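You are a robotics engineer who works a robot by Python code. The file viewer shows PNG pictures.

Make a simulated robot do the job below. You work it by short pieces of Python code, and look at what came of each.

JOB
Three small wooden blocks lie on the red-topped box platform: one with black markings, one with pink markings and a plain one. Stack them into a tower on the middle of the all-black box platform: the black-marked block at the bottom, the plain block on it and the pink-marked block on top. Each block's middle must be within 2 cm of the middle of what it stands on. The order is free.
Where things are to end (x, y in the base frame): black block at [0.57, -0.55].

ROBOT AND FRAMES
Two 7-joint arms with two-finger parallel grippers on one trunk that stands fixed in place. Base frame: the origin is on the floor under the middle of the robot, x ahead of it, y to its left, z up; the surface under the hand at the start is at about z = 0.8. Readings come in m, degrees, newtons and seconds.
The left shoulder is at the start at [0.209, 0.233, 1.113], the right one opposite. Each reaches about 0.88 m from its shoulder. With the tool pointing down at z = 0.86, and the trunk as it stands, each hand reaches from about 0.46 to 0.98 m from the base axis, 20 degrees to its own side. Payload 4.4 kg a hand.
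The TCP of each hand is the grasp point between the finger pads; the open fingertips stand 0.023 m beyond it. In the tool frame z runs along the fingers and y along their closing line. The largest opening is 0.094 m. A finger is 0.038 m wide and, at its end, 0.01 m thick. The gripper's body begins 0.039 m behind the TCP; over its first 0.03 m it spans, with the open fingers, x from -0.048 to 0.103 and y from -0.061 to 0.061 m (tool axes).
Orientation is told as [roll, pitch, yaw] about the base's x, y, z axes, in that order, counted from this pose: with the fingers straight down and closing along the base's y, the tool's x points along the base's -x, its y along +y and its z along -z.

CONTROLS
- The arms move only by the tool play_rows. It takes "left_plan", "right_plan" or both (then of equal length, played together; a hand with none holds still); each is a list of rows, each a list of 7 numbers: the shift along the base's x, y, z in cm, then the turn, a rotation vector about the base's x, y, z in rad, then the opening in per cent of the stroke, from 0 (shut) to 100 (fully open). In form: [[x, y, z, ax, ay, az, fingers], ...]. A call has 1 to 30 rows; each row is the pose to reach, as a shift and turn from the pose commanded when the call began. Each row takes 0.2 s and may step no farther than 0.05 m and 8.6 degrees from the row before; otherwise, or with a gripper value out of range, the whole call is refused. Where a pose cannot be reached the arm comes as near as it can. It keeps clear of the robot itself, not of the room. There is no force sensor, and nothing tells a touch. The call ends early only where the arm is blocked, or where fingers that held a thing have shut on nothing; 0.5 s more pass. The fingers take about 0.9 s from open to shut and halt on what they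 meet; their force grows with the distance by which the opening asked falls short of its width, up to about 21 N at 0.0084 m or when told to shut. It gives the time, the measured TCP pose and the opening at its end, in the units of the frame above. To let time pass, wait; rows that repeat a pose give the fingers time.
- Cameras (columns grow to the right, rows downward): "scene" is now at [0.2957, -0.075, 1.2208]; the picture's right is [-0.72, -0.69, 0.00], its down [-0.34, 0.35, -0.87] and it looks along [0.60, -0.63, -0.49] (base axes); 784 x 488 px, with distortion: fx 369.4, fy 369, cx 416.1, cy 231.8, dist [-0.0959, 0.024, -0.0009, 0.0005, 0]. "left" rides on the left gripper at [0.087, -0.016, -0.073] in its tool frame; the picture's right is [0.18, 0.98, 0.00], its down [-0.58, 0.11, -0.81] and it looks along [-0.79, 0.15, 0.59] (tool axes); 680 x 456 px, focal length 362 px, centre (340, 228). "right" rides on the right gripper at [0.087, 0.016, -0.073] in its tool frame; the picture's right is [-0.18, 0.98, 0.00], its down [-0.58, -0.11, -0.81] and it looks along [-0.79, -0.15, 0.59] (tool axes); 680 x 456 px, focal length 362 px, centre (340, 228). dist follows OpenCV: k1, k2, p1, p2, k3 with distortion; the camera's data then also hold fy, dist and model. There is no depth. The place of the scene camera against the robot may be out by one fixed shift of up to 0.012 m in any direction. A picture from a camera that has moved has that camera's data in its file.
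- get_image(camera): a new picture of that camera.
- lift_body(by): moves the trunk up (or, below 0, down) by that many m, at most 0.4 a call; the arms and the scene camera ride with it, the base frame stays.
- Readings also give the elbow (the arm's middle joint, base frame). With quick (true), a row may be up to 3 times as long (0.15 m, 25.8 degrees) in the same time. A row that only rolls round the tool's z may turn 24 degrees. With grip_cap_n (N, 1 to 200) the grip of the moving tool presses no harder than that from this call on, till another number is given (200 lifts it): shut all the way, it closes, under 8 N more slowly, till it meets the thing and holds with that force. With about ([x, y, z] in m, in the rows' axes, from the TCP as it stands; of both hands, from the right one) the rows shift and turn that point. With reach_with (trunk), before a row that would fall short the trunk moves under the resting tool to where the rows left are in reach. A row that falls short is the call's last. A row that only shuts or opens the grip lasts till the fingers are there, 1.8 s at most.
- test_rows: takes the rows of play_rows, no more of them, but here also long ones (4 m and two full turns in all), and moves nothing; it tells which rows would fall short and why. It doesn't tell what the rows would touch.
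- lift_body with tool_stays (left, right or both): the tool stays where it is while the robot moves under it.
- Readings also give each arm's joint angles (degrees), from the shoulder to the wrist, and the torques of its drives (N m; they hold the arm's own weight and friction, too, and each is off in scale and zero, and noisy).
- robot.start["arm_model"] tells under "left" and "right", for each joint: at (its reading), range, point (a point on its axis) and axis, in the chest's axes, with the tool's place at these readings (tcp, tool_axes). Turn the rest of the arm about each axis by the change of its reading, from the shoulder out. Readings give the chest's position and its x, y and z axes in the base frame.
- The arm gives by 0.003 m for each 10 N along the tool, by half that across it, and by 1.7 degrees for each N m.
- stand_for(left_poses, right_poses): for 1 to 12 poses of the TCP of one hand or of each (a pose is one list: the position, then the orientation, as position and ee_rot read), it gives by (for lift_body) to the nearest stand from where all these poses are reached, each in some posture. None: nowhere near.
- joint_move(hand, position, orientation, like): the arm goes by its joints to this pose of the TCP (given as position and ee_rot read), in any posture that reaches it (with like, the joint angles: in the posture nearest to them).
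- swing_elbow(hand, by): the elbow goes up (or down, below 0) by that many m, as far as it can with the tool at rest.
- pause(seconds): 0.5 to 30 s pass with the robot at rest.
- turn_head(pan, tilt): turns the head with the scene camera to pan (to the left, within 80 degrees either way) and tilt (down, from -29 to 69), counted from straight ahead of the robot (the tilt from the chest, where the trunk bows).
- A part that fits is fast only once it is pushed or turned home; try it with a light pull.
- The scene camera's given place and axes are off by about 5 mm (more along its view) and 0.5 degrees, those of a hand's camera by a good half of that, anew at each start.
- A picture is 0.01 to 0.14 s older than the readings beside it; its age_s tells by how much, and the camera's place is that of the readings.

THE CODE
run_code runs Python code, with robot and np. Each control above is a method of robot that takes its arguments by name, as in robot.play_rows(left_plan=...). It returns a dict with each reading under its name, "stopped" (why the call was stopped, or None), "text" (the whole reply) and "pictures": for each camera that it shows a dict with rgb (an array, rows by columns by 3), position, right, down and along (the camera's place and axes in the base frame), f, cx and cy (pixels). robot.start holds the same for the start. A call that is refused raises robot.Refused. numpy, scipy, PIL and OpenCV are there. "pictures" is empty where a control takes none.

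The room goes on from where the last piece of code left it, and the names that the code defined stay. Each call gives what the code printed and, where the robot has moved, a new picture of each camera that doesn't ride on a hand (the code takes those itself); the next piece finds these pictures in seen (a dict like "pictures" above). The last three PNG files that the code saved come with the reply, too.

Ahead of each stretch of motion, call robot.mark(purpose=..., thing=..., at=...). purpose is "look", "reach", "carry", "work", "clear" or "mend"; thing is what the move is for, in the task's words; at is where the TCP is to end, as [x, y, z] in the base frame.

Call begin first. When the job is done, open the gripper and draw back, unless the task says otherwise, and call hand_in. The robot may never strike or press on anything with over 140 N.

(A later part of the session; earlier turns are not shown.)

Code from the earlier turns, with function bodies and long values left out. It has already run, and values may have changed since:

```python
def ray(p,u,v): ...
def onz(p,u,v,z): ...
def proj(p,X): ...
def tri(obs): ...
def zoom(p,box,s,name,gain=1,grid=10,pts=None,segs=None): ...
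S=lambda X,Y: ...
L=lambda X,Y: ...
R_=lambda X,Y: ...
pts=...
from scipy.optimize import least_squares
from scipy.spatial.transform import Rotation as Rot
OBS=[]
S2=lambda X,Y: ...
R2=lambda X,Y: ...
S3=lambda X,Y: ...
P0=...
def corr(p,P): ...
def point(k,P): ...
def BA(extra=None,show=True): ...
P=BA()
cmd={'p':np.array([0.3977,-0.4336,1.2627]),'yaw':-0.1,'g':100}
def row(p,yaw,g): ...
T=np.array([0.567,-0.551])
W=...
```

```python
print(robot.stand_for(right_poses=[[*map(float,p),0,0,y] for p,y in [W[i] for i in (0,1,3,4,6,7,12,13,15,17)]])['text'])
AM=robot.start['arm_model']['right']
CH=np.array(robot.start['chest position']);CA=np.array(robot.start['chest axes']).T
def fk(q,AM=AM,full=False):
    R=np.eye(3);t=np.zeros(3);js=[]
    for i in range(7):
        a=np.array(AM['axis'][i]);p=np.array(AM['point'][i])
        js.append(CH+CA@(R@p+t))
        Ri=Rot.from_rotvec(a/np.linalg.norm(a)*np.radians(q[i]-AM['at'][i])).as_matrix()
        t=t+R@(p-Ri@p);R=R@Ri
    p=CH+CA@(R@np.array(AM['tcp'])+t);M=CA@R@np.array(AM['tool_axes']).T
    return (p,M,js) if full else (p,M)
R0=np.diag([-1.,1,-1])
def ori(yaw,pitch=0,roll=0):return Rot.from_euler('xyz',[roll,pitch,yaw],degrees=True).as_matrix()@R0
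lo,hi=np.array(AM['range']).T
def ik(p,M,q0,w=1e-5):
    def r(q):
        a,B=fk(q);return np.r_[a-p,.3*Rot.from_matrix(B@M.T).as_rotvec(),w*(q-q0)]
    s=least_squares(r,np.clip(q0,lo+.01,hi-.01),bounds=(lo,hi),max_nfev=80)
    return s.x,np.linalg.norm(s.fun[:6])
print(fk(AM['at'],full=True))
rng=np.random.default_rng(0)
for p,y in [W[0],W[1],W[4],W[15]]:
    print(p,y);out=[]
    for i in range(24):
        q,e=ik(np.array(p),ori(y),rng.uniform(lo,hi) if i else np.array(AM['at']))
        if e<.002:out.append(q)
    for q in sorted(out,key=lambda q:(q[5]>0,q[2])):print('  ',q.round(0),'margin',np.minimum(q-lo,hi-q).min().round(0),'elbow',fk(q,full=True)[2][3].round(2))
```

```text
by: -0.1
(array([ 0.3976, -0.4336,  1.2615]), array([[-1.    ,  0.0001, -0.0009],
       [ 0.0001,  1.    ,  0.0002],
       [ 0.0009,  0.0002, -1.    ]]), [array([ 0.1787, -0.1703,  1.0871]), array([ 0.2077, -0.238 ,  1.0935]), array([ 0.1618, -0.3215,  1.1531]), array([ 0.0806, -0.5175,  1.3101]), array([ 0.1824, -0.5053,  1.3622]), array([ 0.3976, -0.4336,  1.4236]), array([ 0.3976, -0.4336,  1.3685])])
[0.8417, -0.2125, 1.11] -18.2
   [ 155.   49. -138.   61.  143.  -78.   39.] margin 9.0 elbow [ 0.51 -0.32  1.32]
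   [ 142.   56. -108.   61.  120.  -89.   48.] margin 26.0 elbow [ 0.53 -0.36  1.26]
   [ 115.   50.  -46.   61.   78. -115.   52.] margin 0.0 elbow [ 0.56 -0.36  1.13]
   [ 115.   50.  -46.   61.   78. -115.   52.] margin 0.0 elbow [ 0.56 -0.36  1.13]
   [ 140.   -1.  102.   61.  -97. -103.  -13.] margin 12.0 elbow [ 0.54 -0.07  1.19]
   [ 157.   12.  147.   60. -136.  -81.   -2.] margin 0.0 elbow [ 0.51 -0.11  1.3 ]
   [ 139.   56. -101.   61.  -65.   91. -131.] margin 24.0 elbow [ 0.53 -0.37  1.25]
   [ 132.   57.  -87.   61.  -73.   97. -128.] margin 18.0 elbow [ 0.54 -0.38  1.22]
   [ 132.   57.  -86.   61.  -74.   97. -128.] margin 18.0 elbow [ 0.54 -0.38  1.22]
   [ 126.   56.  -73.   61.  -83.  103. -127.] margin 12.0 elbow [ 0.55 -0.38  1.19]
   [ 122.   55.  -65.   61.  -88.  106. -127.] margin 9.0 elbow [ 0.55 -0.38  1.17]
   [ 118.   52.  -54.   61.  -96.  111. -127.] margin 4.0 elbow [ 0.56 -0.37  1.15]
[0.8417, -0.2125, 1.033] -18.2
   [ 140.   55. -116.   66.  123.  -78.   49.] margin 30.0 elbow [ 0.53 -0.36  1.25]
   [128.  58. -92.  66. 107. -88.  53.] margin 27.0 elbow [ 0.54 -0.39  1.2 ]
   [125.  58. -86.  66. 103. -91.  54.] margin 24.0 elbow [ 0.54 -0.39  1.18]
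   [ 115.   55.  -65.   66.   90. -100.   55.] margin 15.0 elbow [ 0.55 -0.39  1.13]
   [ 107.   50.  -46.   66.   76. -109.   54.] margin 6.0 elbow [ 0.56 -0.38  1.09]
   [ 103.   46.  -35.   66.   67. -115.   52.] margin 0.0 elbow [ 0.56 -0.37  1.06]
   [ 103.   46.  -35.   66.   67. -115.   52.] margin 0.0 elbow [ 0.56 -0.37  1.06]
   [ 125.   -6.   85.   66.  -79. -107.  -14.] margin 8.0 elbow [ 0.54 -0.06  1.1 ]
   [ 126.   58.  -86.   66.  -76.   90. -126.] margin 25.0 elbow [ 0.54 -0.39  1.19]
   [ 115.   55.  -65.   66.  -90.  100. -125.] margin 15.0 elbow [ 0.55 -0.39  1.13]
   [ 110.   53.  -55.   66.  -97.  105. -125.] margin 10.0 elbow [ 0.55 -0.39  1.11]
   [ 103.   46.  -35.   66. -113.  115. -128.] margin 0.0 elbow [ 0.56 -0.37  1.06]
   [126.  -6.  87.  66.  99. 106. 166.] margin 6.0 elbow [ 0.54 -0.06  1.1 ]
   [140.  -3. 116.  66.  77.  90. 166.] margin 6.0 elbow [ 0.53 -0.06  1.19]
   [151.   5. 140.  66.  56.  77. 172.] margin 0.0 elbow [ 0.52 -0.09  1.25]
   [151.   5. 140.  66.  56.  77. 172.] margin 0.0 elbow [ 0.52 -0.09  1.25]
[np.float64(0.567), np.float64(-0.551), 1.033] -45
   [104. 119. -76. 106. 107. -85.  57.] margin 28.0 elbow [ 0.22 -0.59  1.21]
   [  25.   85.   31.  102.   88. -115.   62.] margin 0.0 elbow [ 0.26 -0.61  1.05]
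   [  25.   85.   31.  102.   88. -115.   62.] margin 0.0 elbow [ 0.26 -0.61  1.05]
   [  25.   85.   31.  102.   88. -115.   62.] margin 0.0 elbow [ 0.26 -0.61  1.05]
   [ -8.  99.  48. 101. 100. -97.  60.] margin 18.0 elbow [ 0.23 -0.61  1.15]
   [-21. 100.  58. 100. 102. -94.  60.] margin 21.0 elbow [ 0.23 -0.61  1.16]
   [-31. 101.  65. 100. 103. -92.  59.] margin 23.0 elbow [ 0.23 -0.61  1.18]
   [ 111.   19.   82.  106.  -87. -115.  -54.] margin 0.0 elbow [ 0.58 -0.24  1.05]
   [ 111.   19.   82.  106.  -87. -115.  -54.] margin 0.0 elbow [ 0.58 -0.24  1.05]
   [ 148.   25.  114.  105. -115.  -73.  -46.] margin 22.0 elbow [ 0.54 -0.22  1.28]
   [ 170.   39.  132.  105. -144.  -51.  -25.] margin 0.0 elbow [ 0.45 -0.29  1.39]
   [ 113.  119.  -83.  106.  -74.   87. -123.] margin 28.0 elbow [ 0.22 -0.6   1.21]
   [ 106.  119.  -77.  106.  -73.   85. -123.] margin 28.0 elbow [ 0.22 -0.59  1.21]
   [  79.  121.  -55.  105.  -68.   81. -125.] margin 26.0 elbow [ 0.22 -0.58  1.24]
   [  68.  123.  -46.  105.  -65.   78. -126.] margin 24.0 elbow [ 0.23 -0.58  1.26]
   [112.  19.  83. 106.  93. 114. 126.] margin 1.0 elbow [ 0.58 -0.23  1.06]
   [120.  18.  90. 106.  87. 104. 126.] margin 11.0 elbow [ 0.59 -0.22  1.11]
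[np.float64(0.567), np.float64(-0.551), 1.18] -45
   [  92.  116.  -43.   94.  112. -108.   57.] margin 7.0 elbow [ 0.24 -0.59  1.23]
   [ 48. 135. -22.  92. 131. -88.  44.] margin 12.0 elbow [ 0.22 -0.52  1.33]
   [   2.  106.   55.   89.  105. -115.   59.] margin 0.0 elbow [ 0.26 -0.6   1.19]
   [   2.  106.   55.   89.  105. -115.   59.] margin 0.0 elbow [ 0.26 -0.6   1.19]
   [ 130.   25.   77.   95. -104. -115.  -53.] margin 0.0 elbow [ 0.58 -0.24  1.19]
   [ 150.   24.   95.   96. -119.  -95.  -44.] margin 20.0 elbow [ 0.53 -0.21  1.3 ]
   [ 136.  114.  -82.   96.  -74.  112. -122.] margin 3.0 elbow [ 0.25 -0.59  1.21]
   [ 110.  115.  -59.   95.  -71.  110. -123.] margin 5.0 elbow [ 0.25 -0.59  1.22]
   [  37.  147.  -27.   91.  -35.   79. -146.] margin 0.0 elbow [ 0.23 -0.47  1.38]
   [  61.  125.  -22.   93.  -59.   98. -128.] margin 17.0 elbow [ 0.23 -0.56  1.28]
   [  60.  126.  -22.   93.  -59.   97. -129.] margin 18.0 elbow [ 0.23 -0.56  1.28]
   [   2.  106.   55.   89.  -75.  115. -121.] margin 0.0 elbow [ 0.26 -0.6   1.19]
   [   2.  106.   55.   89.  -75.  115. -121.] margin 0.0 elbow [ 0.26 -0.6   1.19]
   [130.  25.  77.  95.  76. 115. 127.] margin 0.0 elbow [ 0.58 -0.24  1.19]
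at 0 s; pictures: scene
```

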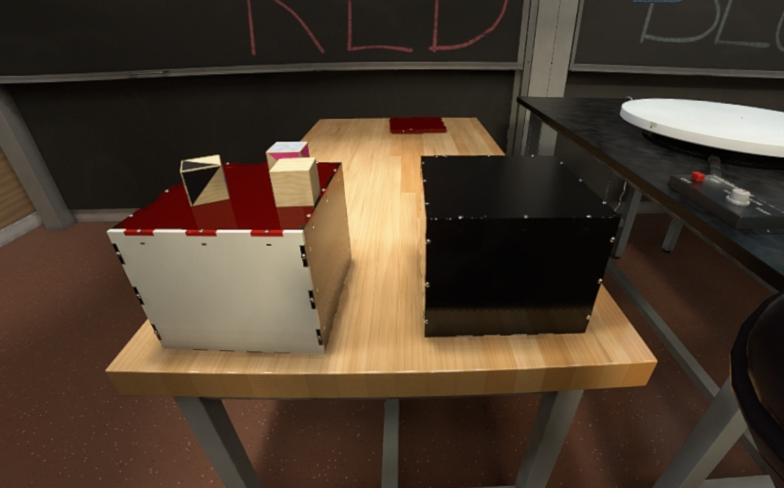

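```python
for p,y in W: print(np.round(p,3),y,robot.stand_for(right_poses=[[*map(float,p),0,0,y]])['text'])
q0=np.array(AM['at']);q1,_=ik(np.array(W[0][0]),ori(-18.2),np.array([139,56,-101,61,-65,91,-131.]))
for s in np.linspace(0,1,9):
    p,M,js=fk(q0+(q1-q0)*s,full=True);print(s,p,Rot.from_matrix(M@R0.T).as_euler('xyz',degrees=True).round(0),js[3])
def bez(ctrl,n):
    from scipy.special import comb
    c=np.array(ctrl,float);k=len(c)-1;t=np.linspace(0,1,400)[:,None]
    X=sum(comb(k,i)*t**i*(1-t)**(k-i)*c[i] for i in range(k+1))
    s=np.r_[0,np.cumsum(np.linalg.norm(np.diff(X[:,:3],axis=0),axis=1))]
    u=np.linspace(0,1,n+1)[1:]*s[-1]
    return np.array([np.interp(u,s,X[:,j]) for j in range(c.shape[1])]).T
st=[*cmd['p'],0];en=[.8417,-.2125,1.11,-18.2]
for mid in ([.62,-.32,1.19,-9],[.7,-.5,1.2,-15],[.7,-.5,1.1,-30],[.6,-.55,1.15,-30],[.75,-.45,1.26,-10]):
    X=bez([st,mid,en],16)
    print(mid,robot.test_rows(right_plan=[row(x[:3],x[3],100) for x in X])['text'])
```

```text
[ 0.842 -0.212  1.11 ] -18.2 by: -0.1
[ 0.842 -0.212  1.033] -18.2 by: -0.1
[ 0.842 -0.212  1.12 ] -18.2 by: -0.1
[ 0.567 -0.551  1.12 ] -45 by: 0.0
[ 0.567 -0.551  1.033] -45 by: 0.0
[ 0.567 -0.551  1.12 ] -45 by: 0.0
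[ 0.736 -0.298  1.12 ] -42.6 by: 0.0
[ 0.736 -0.298  1.033] -42.6 by: 0.0
[ 0.736 -0.298  1.12 ] -42.6 by: 0.0
[ 0.567 -0.551  1.13 ] -45 by: 0.0
[ 0.567 -0.551  1.084] -45 by: 0.0
[ 0.567 -0.551  1.16 ] -45 by: 0.0
[ 0.816 -0.334  1.12 ] -45 by: -0.1
[ 0.816 -0.334  1.033] -45 by: -0.1
[ 0.816 -0.334  1.12 ] -45 by: -0.1
[ 0.567 -0.551  1.18 ] -45 by: 0.0
[ 0.567 -0.551  1.135] -45 by: 0.0
[ 0.567 -0.551  1.25 ] -45 by: 0.0
0.0 [ 0.3976 -0.4336  1.2615] [ 0.  0. -0.] [ 0.0806 -0.5175  1.3101]
0.125 [ 0.4534 -0.4643  1.2404] [10. -2. -3.] [ 0.1321 -0.5603  1.2715]
0.25 [ 0.5183 -0.4762  1.211 ] [18. -0. -6.] [ 0.1949 -0.5848  1.238 ]
0.375 [ 0.5874 -0.4664  1.1784] [22.  3. -8.] [ 0.2645 -0.59    1.2133]
0.5 [ 0.655  -0.4358  1.1474] [ 23.   6. -10.] [ 0.3355 -0.576   1.1997]
0.625 [ 0.7161 -0.3889  1.1221] [ 21.   9. -11.] [ 0.4023 -0.544   1.1979]
0.75 [ 0.7677 -0.3323  1.1054] [ 15.   9. -13.] [ 0.4599 -0.4965  1.2074]
0.875 [ 0.8092 -0.2721  1.1003] [  8.   7. -16.] [ 0.5041 -0.4364  1.2259]
1.0 [ 0.8417 -0.2125  1.11  ] [ -0.  -0. -18.] [ 0.5317 -0.3672  1.2505]
[0.62, -0.32, 1.19, -9] right hand would fall short: row 13, 14, 15, 16 (row 13: joint 2 at its end (1 is at the shoulder); short by 0.018 m and 1.0 degrees; another posture of the arm reaches the last pose; with reach_with the robot looks for a place from which the rows are in reach)
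[0.7, -0.5, 1.2, -15] right hand would fall short: row 13, 14, 15, 16 (row 13: joint 2 at its end (1 is at the shoulder); short by 0.029 m and 1.0 degrees; another posture of the arm reaches the last pose; with reach_with the robot looks for a place from which the rows are in reach)
[0.7, -0.5, 1.1, -30] every row is in reach
[0.6, -0.55, 1.15, -30] every row is in reach
[0.75, -0.45, 1.26, -10] right hand would fall short: row 12, 13, 14, 15, 16 (row 12: joint 2 at its end (1 is at the shoulder); short by 0.019 m and 1.0 degrees; another posture of the arm reaches the last pose; with reach_with the robot looks for a place from which the rows are in reach)
at 0 s; pictures: scene
```

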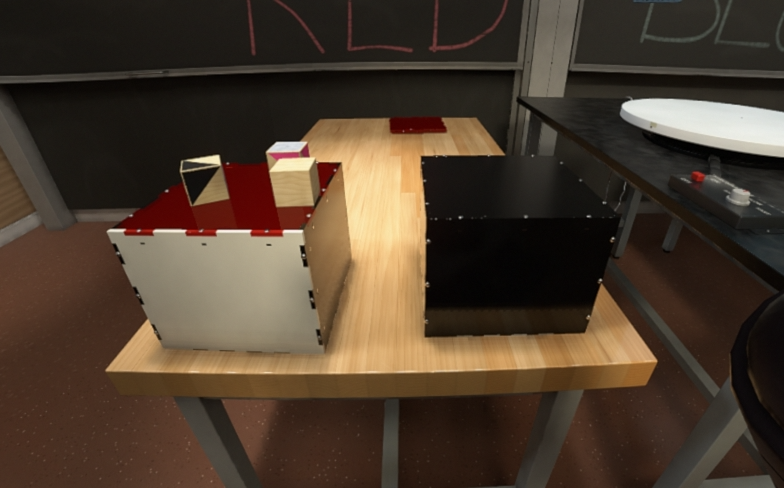

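```python
en=[.8417,-.2125,1.115,-18.2]
for mid in ([.6,-.55,1.15,-30],[.6,-.5,1.13,-25],[.6,-.45,1.12,-20],[.55,-.45,1.13,-15],[.55,-.4,1.12,-12]):
    X=bez([st,mid,en],13)
    print(mid,robot.test_rows(right_plan=[row(x[:3],x[3],100) for x in X]+[row(p,y,100) for p,y in W[1:]])['text'])
```

```text
[0.6, -0.55, 1.15, -30] every row is in reach
[0.6, -0.5, 1.13, -25] every row is in reach
[0.6, -0.45, 1.12, -20] every row is in reach
[0.55, -0.45, 1.13, -15] every row is in reach
[0.55, -0.4, 1.12, -12] every row is in reach
at 0 s; pictures: scene
```

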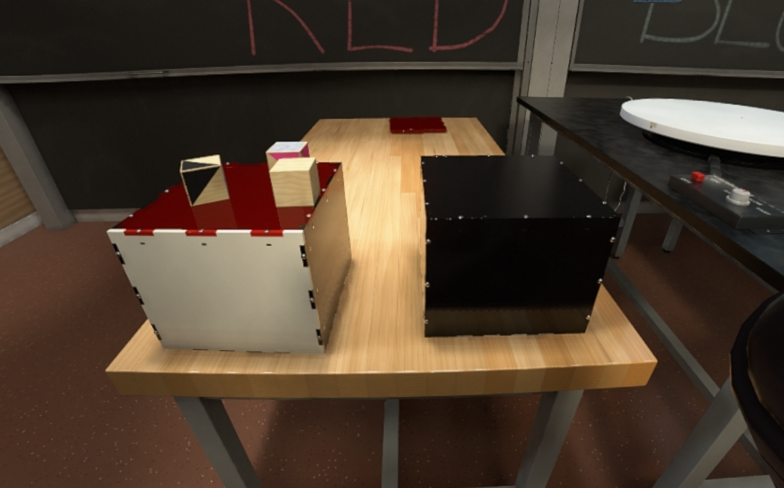

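```python
from scipy.special import comb
def curve(ctrl):
    c=np.array(ctrl,float);k=len(c)-1;t=np.linspace(0,1,200)[:,None]
    return sum(comb(k,i)*t**i*(1-t)**(k-i)*c[i] for i in range(k+1))
def timed(X,vmax=.042,acc=.012,v0=.006,v1=.004):
    s=np.r_[0,np.cumsum(np.linalg.norm(np.diff(X[:,:3],axis=0),axis=1))];Ls=s[-1]
    u=np.linspace(0,Ls,1000)
    v=np.minimum(vmax,np.minimum(np.sqrt(v0**2+2*acc*u),np.sqrt(v1**2+2*acc*(Ls-u))))
    t=np.r_[0,np.cumsum(np.diff(u)/(.5*(v[1:]+v[:-1])))];n=int(np.ceil(t[-1]))
    uu=np.interp(np.linspace(0,t[-1],n+1)[1:],t,u)
    return np.array([np.interp(uu,s,X[:,j]) for j in range(X.shape[1])]).T
here=lambda:[*cmd['p'],cmd['yaw'],cmd['g']]
rows=lambda X:[row(x[:3],x[3],float(np.clip(x[4],0,100))) for x in X]
def play(X,**kw):
    global last
    t=robot.test_rows(right_plan=rows(X))['text']
    if 'every row is in reach' not in t: raise RuntimeError(t)
    last=robot.play_rows(right_plan=rows(X),**kw)
    cmd.update(p=np.array(X[-1][:3]),yaw=X[-1][3],g=X[-1][4])
    print({k:last[k] for k in('stopped','time_s','right_position','right_ee_rot','right_grip_width','right_joint angles','right_elbow','chest position')})
    if last['stopped']:raise RuntimeError(last['text'])
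    return last
def snap(c):
    p=robot.get_image(camera=c)['pictures'][c];p['cam']=c;return p
def wire(p,names,P):
    q=corr(p,P);segs=[]
    for o in names:
        for a,b in [('tFL','tFR'),('tFR','tBR'),('tBR','tBL'),('tBL','tFL'),('bFL','bFR'),('tFL','bFL'),('tFR','bFR')]:
            segs.append((proj(q,point(o+' '+a,P))[0],proj(q,point(o+' '+b,P))[0]))
    return segs
en=[.8417,-.2125,1.108,-18.2,88]
X=timed(curve([here(),[.55,-.42,1.125,-14,95],en]))
print(len(X))
robot.mark(purpose='reach',thing='black-marked block',at=[.8417,-.2125,1.033])
play(X)
r1=snap('right');s1=snap('scene')
zoom(r1,(0,0,680,456),2,'a.png',grid=50,segs=wire(r1,['bk','pl','pk'],P))
```

```text
16
{'stopped': None, 'time_s': 3.8, 'right_position': [0.8436, -0.2118, 1.1079], 'right_ee_rot': [-0.2, 0.0, -18.0], 'right_grip_width': 0.084, 'right_joint angles': [122.7, 54.3, -66.8, 60.4, -87.4, 105.6, -127.4], 'right_elbow': [0.5506, -0.3741, 1.1786], 'chest position': [0.1613, 0.0004, 1.0975]}
at 4 s; pictures: scene, a.png
```

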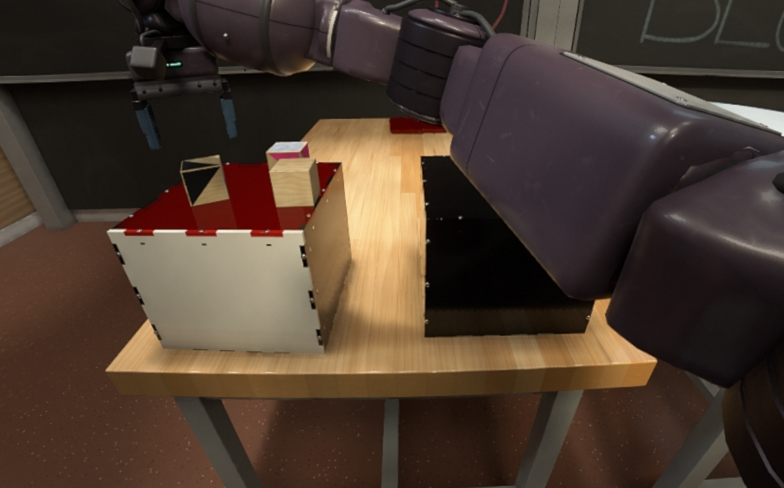

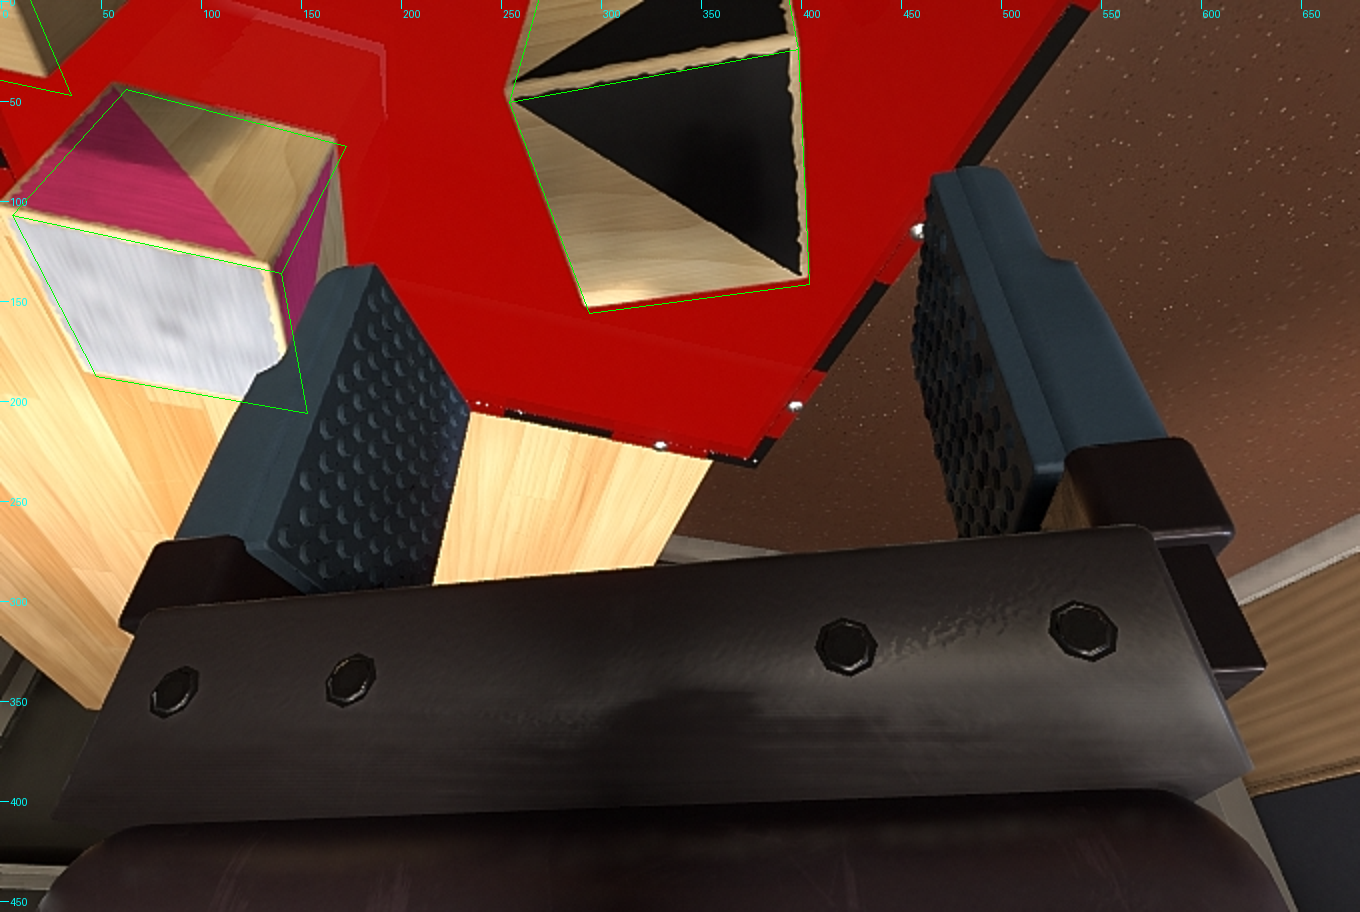

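```python
Z=lambda p,X,Y:(p,X/2-.5,Y/2-.5)
for k,xy in {'bk tFR':(504,92),'bk tFL':(797,40),'bk tBL':(808,277),'bk tBR':(586,307),'pk bFR':(115,82),'pk bFL':(335,138),'pk tFL':(269,264),'pk tBR':(85,371),'pl tBL':(47,78),'RB tBL':(757,468)}.items():OBS.append((k,Z(r1,*xy)))
P=BA()
for k in('bk','pl','pk','BB','RB'):print(k,np.degrees(P[k][2]))
print(robot.get_image(camera='right')['text'])
```

```text
h [1.0031] +- [0.0022]
h2 [1.0029] +- [0.0023]
t [0.8008] +- [0.0023]
a [0.0503] +- [0.0002]
W [0.2492 0.2493] +- [0.0009 0.0007]
pk [ 0.8139 -0.3318 -0.7828] +- [0.002  0.0017 0.0043]
pl [ 0.7338 -0.2961 -0.7449] +- [0.0021 0.0017 0.0072]
bk [ 0.8402 -0.2109 -0.3185] +- [0.0022 0.0018 0.0044]
BB [ 0.5639 -0.5499 -0.7892] +- [0.0021 0.0018 0.0031]
RB [ 0.8231 -0.2539 -0.8169] +- [0.0021 0.0018 0.0029]
c_scene [-0.0017  0.0053  0.0015 -0.0058  0.0052  0.0028] +- [0.0027 0.0022 0.0027 0.0024 0.0026 0.0014]
c_left [-0.0005  0.0002 -0.003  -0.0008  0.0001 -0.0028] +- [0.0018 0.0017 0.0031 0.0031 0.0029 0.0037]
c_right [ 0.0013  0.0001  0.002  -0.0001  0.0028 -0.0032] +- [0.0019 0.0016 0.0026 0.0017 0.0018 0.002 ]
rms 0.27727302678456134 []
bk -18.24840442408647
pl -42.67802075359225
pk -44.84954649027798
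BB -45.21971626748967
RB -46.806814786916625
taken
at 4 s; pictures: none, as the robot has not moved
```

```python
g=[.839,-.2114,1.035,-18.3,88]
X=timed(curve([here(),g]),vmax=.025,acc=.008)
X=np.vstack([X,g[:4]+[0]])
robot.mark(purpose='reach',thing='black-marked block',at=g[:3])
play(X)
r2=snap('right');s2=snap('scene');G_bk=dict(last)
zoom(r2,(0,0,680,456),2,'a.png',grid=50,segs=wire(r2,['bk'],P))
```

```text
{'stopped': None, 'time_s': 6.5, 'right_position': [0.8406, -0.2122, 1.034], 'right_ee_rot': [-0.2, 0.0, -18.0], 'right_grip_width': 0.0506, 'right_joint angles': [115.9, 55.8, -67.2, 66.8, -88.7, 99.3, -124.6], 'right_elbow': [0.5486, -0.3925, 1.1402], 'chest position': [0.1613, 0.0005, 1.0975]}
at 7 s; pictures: scene, a.png
```

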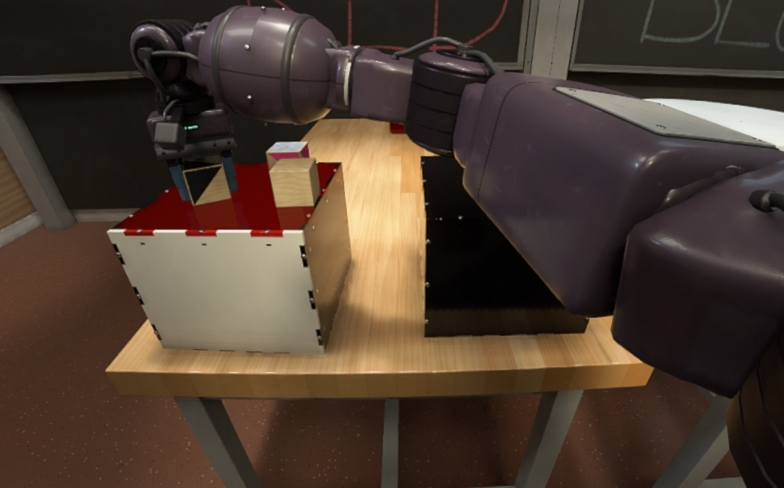

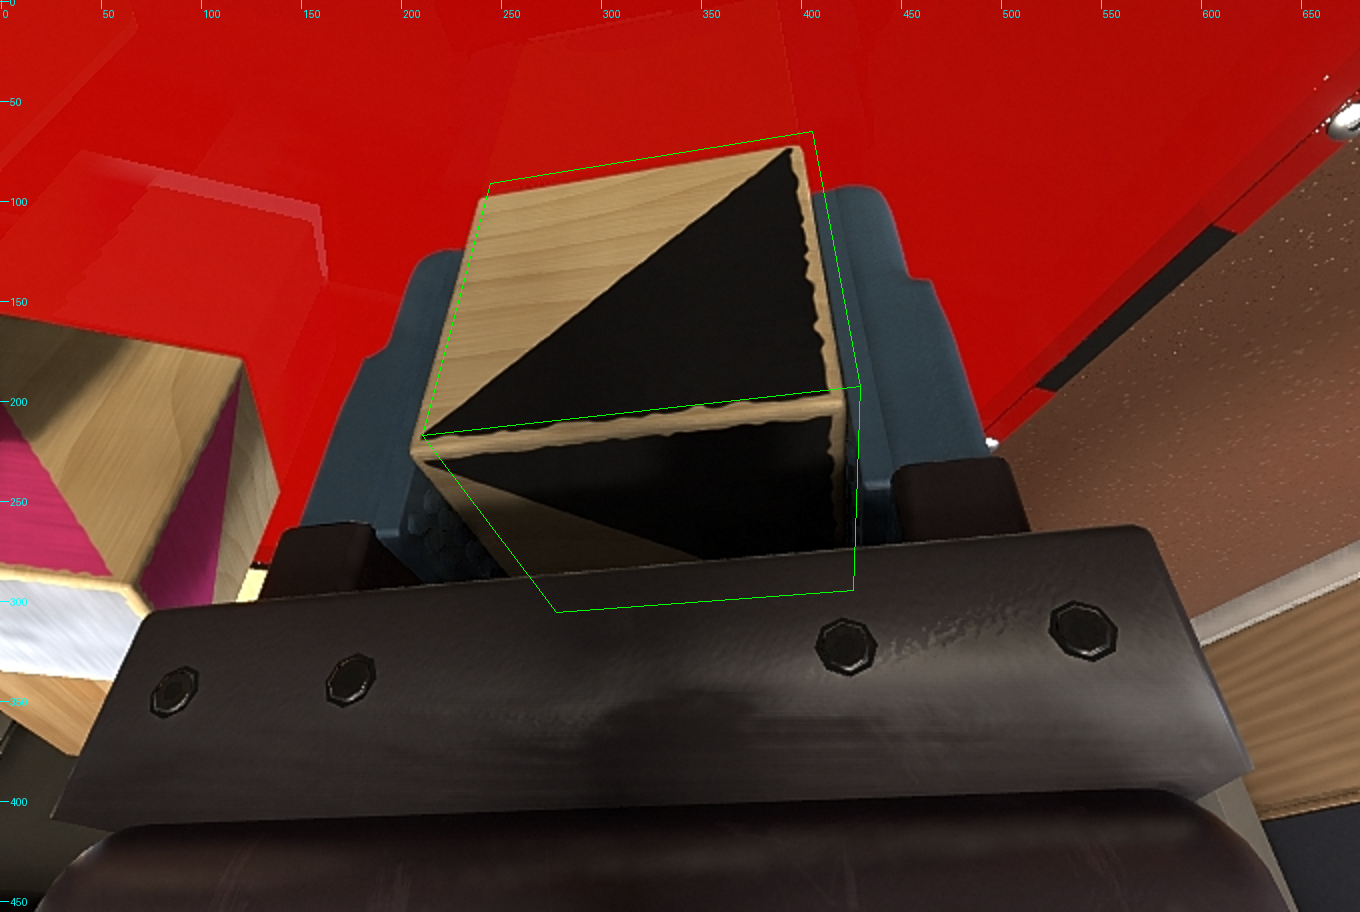

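```python
def arch(a,b,zt,up,dn,r1=.06,r2=.06,g_mid=None):
    # rise straight by up, round off to height zt, cross, round off, sink straight by dn; turn while crossing
    a=np.array(a,float);b=np.array(b,float);za,zb=(zt,zt) if np.isscalar(zt) else zt
    d=b[:2]-a[:2];D=np.linalg.norm(d);d/=D
    A1=np.r_[a[:2],a[2]+up];A2=np.r_[a[:2],za];B2=np.r_[b[:2],zb];B1=np.r_[b[:2],b[2]+dn]
    A3=A2+(B2-A2)*r1/D;B3=B2+(A2-B2)*r2/D
    Q=np.vstack([curve([a[:3],A1]),curve([A1,A2,A3]),curve([A3,B3]),curve([B3,B2,B1]),curve([B1,b[:3]])])
    s=np.clip(((Q[:,:2]-a[:2])@d)/D,0,1)
    return np.c_[Q,a[3]+(b[3]-a[3])*s,a[4]+(b[4]-a[4])*s]
g=[.565,-.550,1.0338,-45.3,0]
X=timed(arch(here(),g,(1.135,1.12),.045,.025,r1=.10,r2=.14),acc=.008,v1=.002)
print(len(X));print(X)
robot.mark(purpose='carry',thing='black-marked block',at=g[:3])
play(X)
r3=snap('right');s3=snap('scene');P_bk=dict(last)
zoom(r3,(0,0,680,456),2,'a.png',grid=50,gain=1.6,segs=wire(r3,['BB'],P)[1:4])
zoom(s3,(405,110,635,240),6,'b.png',gain=1.6)
```

```text
18
[[  0.839   -0.2114   1.0448 -18.3      0.    ]
 [  0.839   -0.2114   1.0623 -18.3      0.    ]
 [  0.8387  -0.2118   1.0875 -18.3309   0.    ]
 [  0.8285  -0.2244   1.1152 -19.3333   0.    ]
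 [  0.8052  -0.2532   1.1292 -21.6294   0.    ]
 [  0.7793  -0.2851   1.1317 -24.1807   0.    ]
 [  0.7534  -0.3172   1.1303 -26.7388   0.    ]
 [  0.7274  -0.3493   1.1289 -29.2968   0.    ]
 [  0.7014  -0.3814   1.1275 -31.8547   0.    ]
 [  0.6755  -0.4135   1.126  -34.4127   0.    ]
 [  0.6495  -0.4455   1.1246 -36.9707   0.    ]
 [  0.6237  -0.4775   1.1211 -39.5203   0.    ]
 [  0.5983  -0.5089   1.1127 -42.0214   0.    ]
 [  0.5775  -0.5345   1.0969 -44.0664   0.    ]
 [  0.5666  -0.548    1.0742 -45.1436   0.    ]
 [  0.565   -0.55     1.0532 -45.3      0.    ]
 [  0.565   -0.55     1.0396 -45.3      0.    ]
 [  0.565   -0.55     1.0338 -45.3      0.    ]]
{'stopped': None, 'time_s': 10.4, 'right_position': [0.5648, -0.5503, 1.0336], 'right_ee_rot': [0.0, 0.2, -45.2], 'right_grip_width': 0.0506, 'right_joint angles': [105.2, 119.3, -77.0, 106.2, -72.7, 85.4, -122.6], 'right_elbow': [0.2206, -0.5924, 1.2147], 'chest position': [0.1612, 0.0004, 1.0976]}
at 10 s; pictures: scene, a.png, b.png
```

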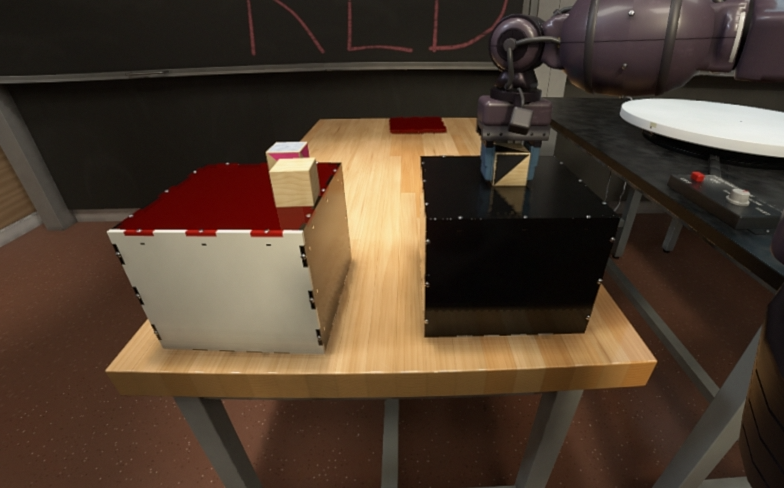

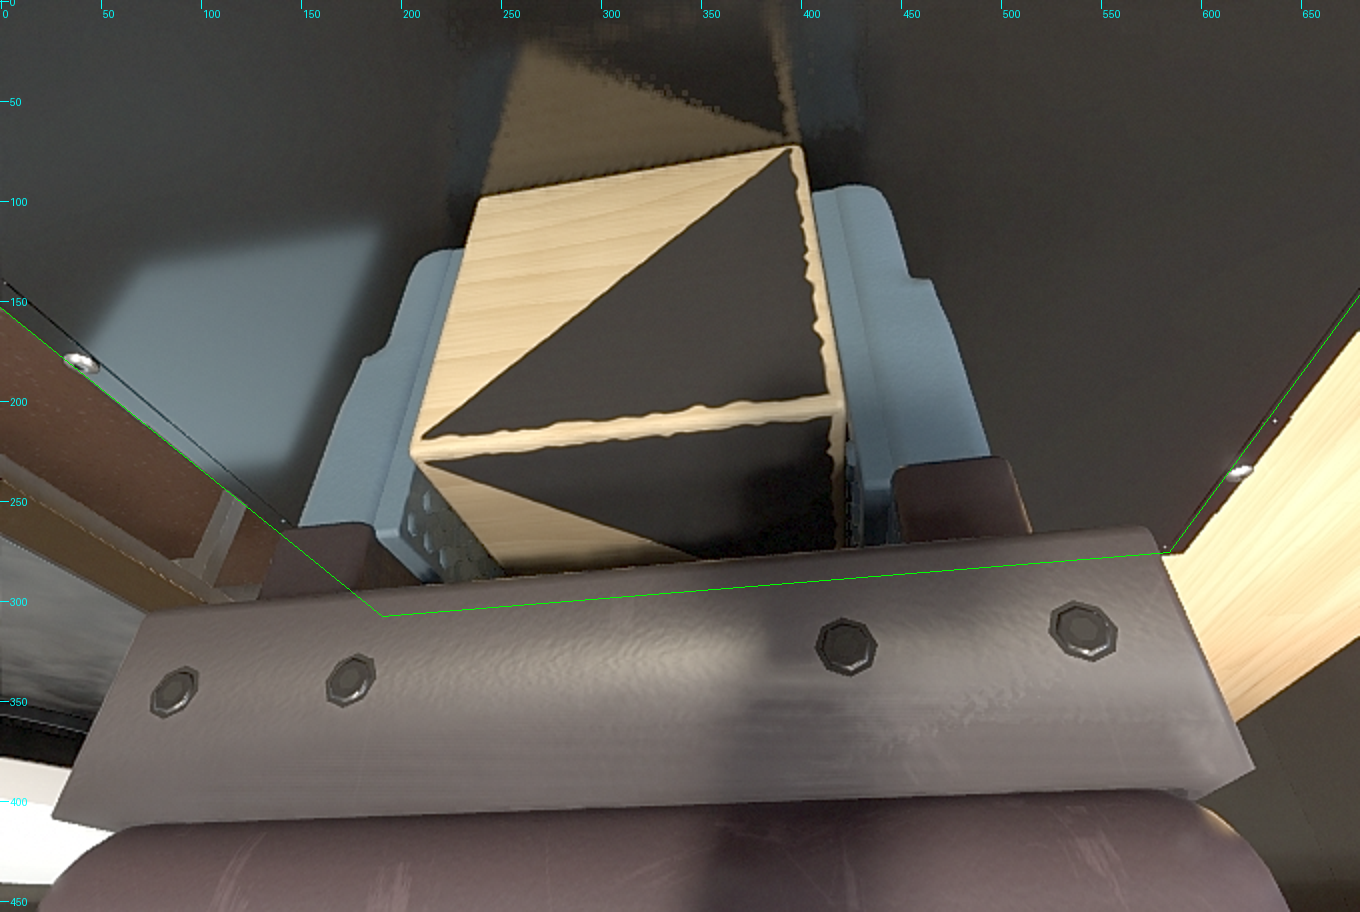

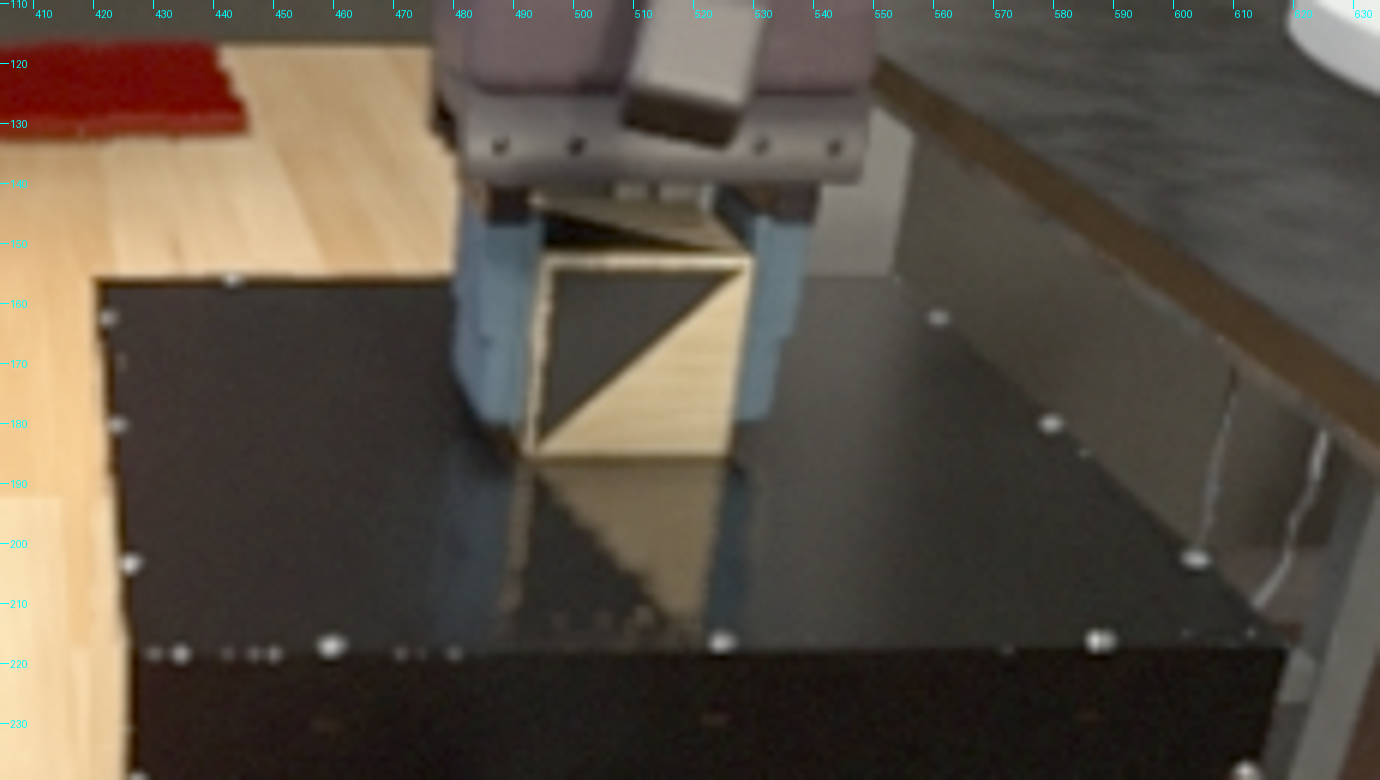

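```python
for k,xy in {'pk bFL':(243,357),'pk bBL':(280,494),'pk tFL':(130,588)}.items():OBS.append((k,Z(r2,*xy)))
P0['b2']=list(P0['bk']);P0['b3']=[.566,-.551,-.79]
for c,xy in {'bFR':(480,198),'bFL':(802,144),'tFR':(410,453),'tFL':(846,402)}.items():
    OBS.append(('b2 '+c,Z(r2,*xy)));OBS.append(('b3 '+c,Z(r3,*xy)))
for k,xy in {'BB tBL':(1184,554),'q5':(1240,471),'q9':(81,362)}.items():OBS.append((k,Z(r3,*xy)))
P=BA(lambda P:[(P['a'][0]-.0508)/.0003])
def family(p,yaw,qs):
    for j3 in range(-50,-131,-20):
        def r(q):
            a,B=fk(q);return np.r_[a-p,.3*Rot.from_matrix(B@ori(yaw).T).as_rotvec(),.01*(q[2]-j3)]
        s=least_squares(r,qs,bounds=(lo,hi));js=fk(s.x,full=True)[2]
        print('  ',s.x.round(0),round(s.cost,6),'elbow',js[3],'d tower',np.linalg.norm(js[3][:2]-T).round(3))
qs=np.array(G_bk['right_joint angles'])
print('plain');family(np.array([.735,-.297,1.034]),-42.6,qs)
print('pink');family(np.array([.815,-.333,1.034]),-45,qs)
```

```text
h [1.0027] +- [0.0022]
h2 [1.0029] +- [0.0023]
t [0.8016] +- [0.0024]
a [0.0503] +- [0.0001]
W [0.2488 0.2482] +- [0.0007 0.0006]
pk [ 0.8181 -0.3313 -0.7872] +- [0.0009 0.0012 0.0045]
pl [ 0.7378 -0.2957 -0.7414] +- [0.0009 0.0011 0.0069]
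bk [ 0.8436 -0.2115 -0.3195] +- [0.001  0.0012 0.0052]
BB [ 0.5678 -0.5486 -0.7918] +- [0.0011 0.0012 0.0026]
RB [ 0.8265 -0.2539 -0.8175] +- [0.0011 0.0012 0.0025]
c_scene [-0.0061  0.0051  0.0051 -0.0044  0.007   0.0035] +- [0.0017 0.0022 0.0017 0.0023 0.0023 0.0011]
c_left [-0.0008  0.0011 -0.0004 -0.0019  0.0013 -0.0051] +- [0.0017 0.0019 0.002  0.0033 0.0028 0.0042]
c_right [ 0.002   0.0005  0.0062 -0.0026  0.0043 -0.0016] +- [0.0013 0.0017 0.0016 0.0012 0.0014 0.0012]
b2 [ 0.8444 -0.2137 -0.3099] +- [0.001  0.0012 0.0063]
b3 [ 0.5672 -0.554  -0.7902] +- [0.0012 0.0011 0.0051]
rms 0.4534406240176349 [('pk bFL', 'right', array([1.9, 0.5])), ('pk tFL', 'right', array([1.7, 2.1])), ('pk tBR', 'right', array([0.1, 1.6])), ('pk bBL', 'right', array([-1. , -2.2]))]
plain
   [100.  74. -50.  94. -88. 104. -94.] 0.0 elbow [ 0.4711 -0.5061  1.1119] d tower 0.106
   [113.  78. -70.  94. -81.  95. -95.] 0.0 elbow [ 0.4616 -0.5082  1.1628] d tower 0.114
   [127.  80. -90.  95. -75.  87. -96.] 0.0 elbow [ 0.4548 -0.5015  1.2069] d tower 0.123
   [ 141.   78. -110.   94.  -68.   79.  -99.] 0.0 elbow [ 0.4495 -0.487   1.2494] d tower 0.134
   [ 154.   74. -130.   94.  -60.   71. -103.] 0.0 elbow [ 0.4455 -0.4614  1.2943] d tower 0.151
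pink
   [ 103.   66.  -50.   72.  -96.  106. -106.] 0.0 elbow [ 0.5075 -0.4657  1.1051] d tower 0.104
   [ 114.   70.  -70.   72.  -85.   97. -106.] 0.0 elbow [ 0.4994 -0.4705  1.1517] d tower 0.105
   [ 125.   71.  -90.   72.  -75.   89. -108.] 0.0 elbow [ 0.4939 -0.4647  1.1946] d tower 0.113
   [ 137.   70. -110.   72.  -65.   81. -110.] 0.0 elbow [ 0.4905 -0.4496  1.2353] d tower 0.127
   [ 147.   66. -130.   72.  -53.   74. -115.] 0.0 elbow [ 0.4893 -0.4232  1.2749] d tower 0.15
at 10 s; pictures: none, as the robot has not moved
```

```python
robot.mark(purpose='clear',thing='black-marked block',at=[float(v) for v in cmd['p']])
play([here()[:4]+[88]])
g=[.7350,-.2955,1.098,-42.6,88]
X=timed(arch(here(),g,(1.125,1.12),.045,.002,r1=.09,r2=.08),acc=.010)
robot.mark(purpose='reach',thing='plain block',at=[g[0],g[1],1.035])
play(X)
r4=snap('right');s4=snap('scene')
zoom(r4,(0,0,680,456),2,'a.png',grid=50,segs=wire(r4,['pl','pk'],P))
```

```text
{'stopped': None, 'time_s': 11.4, 'right_position': [0.5649, -0.5501, 1.0335], 'right_ee_rot': [0.0, 0.2, -45.2], 'right_grip_width': 0.0825, 'right_joint angles': [105.1, 119.3, -77.0, 106.2, -72.6, 85.4, -122.6], 'right_elbow': [0.2206, -0.5924, 1.2147], 'chest position': [0.1612, 0.0005, 1.0976]}
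{'stopped': None, 'time_s': 14.5, 'right_position': [0.734, -0.2947, 1.0969], 'right_ee_rot': [0.1, 0.1, -42.6], 'right_grip_width': 0.0825, 'right_joint angles': [116.6, 77.6, -65.6, 91.3, -78.8, 102.2, -94.7], 'right_elbow': [0.4657, -0.5027, 1.1786], 'chest position': [0.1612, 0.0007, 1.0974]}
at 14 s; pictures: scene, a.png
```

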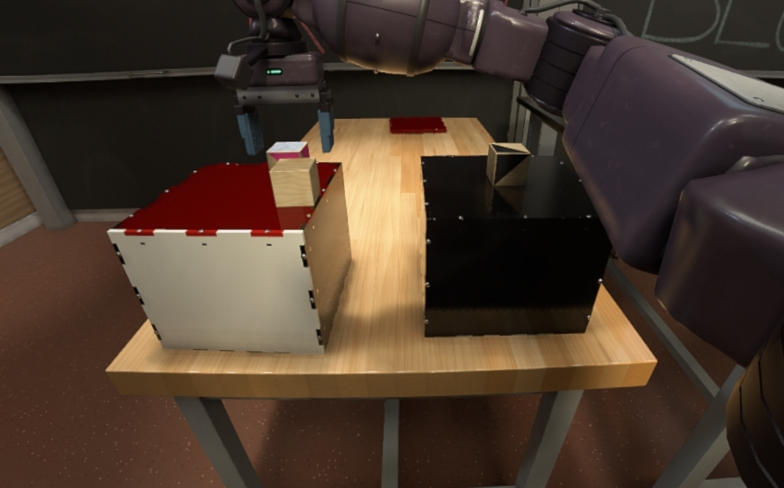

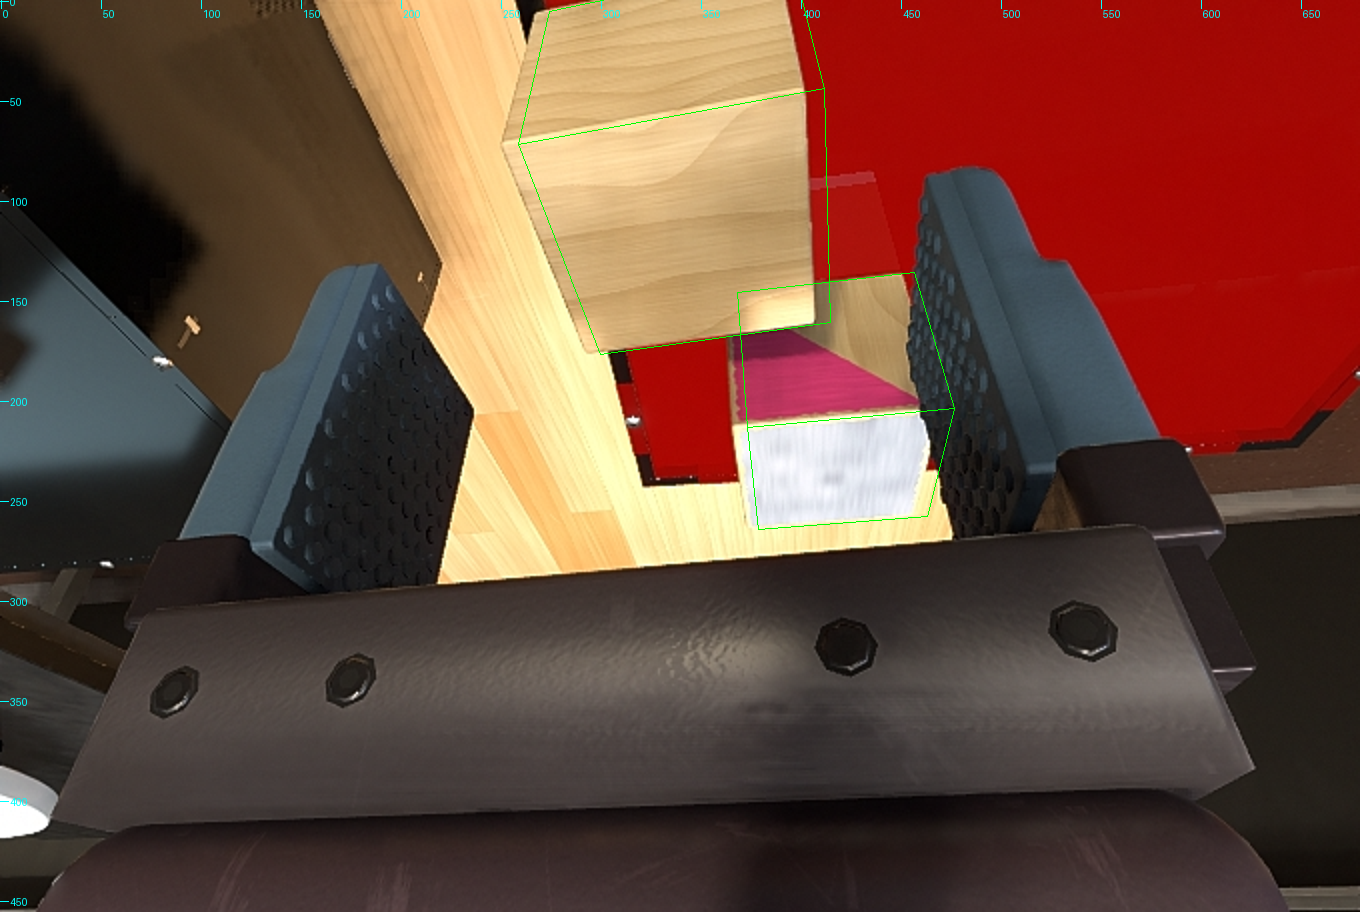

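```python
def fit1(p,obs,x0,free_z=False):
    q=corr(p,P)
    def r(x):
        PP=dict(P);PP['o']=x;PP['a']=[.0505]
        return np.concatenate([proj(q,point('o '+c,PP))[0]-np.array(Z(p,*xy)[1:]) for c,xy in obs.items()])
    s=least_squares(r,list(x0)+([P['h'][0]] if free_z else []));return s.x,np.degrees(s.x[2]),np.abs(s.fun).max()
def rel(x,r):
    d=x[:2]-np.array(r['right_position'][:2]);t=np.radians(r['right_ee_rot'][2])
    return np.array([d@[np.cos(t),np.sin(t)],d@[-np.sin(t),np.cos(t)]])
o={'tFR':(501,143),'tFL':(805,88),'tBL':(815,323),'tBR':(585,353),'bFR':(535,12)}
print(fit1(r4,o,P['pl']),fit1(r4,o,P['pl'],True))
o={'tFR':(733,425),'tBL':(916,516),'tBR':(746,528),'bFL':(901,272)}
print(fit1(r4,o,P['pk']))
ob={'bFR':(480,198),'bFL':(802,144),'tFR':(410,453),'tFL':(846,402)}
f=fit1(r2,ob,P['bk']);print(f,rel(f[0],G_bk))
f=fit1(r3,ob,P['b3']);print(f,rel(f[0],P_bk))
```

```text
(array([ 0.7353, -0.2975, -0.7459]), np.float64(-42.736916164950465), np.float64(1.1332378697987338)) (array([ 0.7357, -0.298 , -0.7466,  1.0015]), np.float64(-42.7757808260759), np.float64(0.7203833120105116))
(array([ 0.8147, -0.333 , -0.79  ]), np.float64(-45.263622048164144), np.float64(0.6416795543473199))
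(array([ 0.8444, -0.2137, -0.3077]), np.float64(-17.631295980904707), np.float64(1.077119073564205)) [ 0.0041 -0.0002]
(array([ 0.5672, -0.554 , -0.7892]), np.float64(-45.21695894973082), np.float64(0.7991570124645477)) [ 0.0043 -0.0009]
at 14 s; pictures: none, as the robot has not moved
```

```python
g=[.7340,-.2965,1.035,-42.7,88]
X=timed(curve([here(),g]),vmax=.025,acc=.008)
X=np.vstack([X,g[:4]+[0]])
robot.mark(purpose='reach',thing='plain block',at=g[:3])
play(X)
r5=snap('right');s5=snap('scene');G_pl=dict(last)
zoom(r5,(0,0,680,456),2,'a.png',grid=50)
```

```text
{'stopped': None, 'time_s': 17.1, 'right_position': [0.7349, -0.2969, 1.0347], 'right_ee_rot': [0.2, 0.2, -42.6], 'right_grip_width': 0.0506, 'right_joint angles': [110.5, 78.0, -66.5, 94.5, -81.6, 96.0, -94.2], 'right_elbow': [0.46, -0.5089, 1.1515], 'chest position': [0.1613, 0.0005, 1.0974]}
at 17 s; pictures: scene, a.png
```

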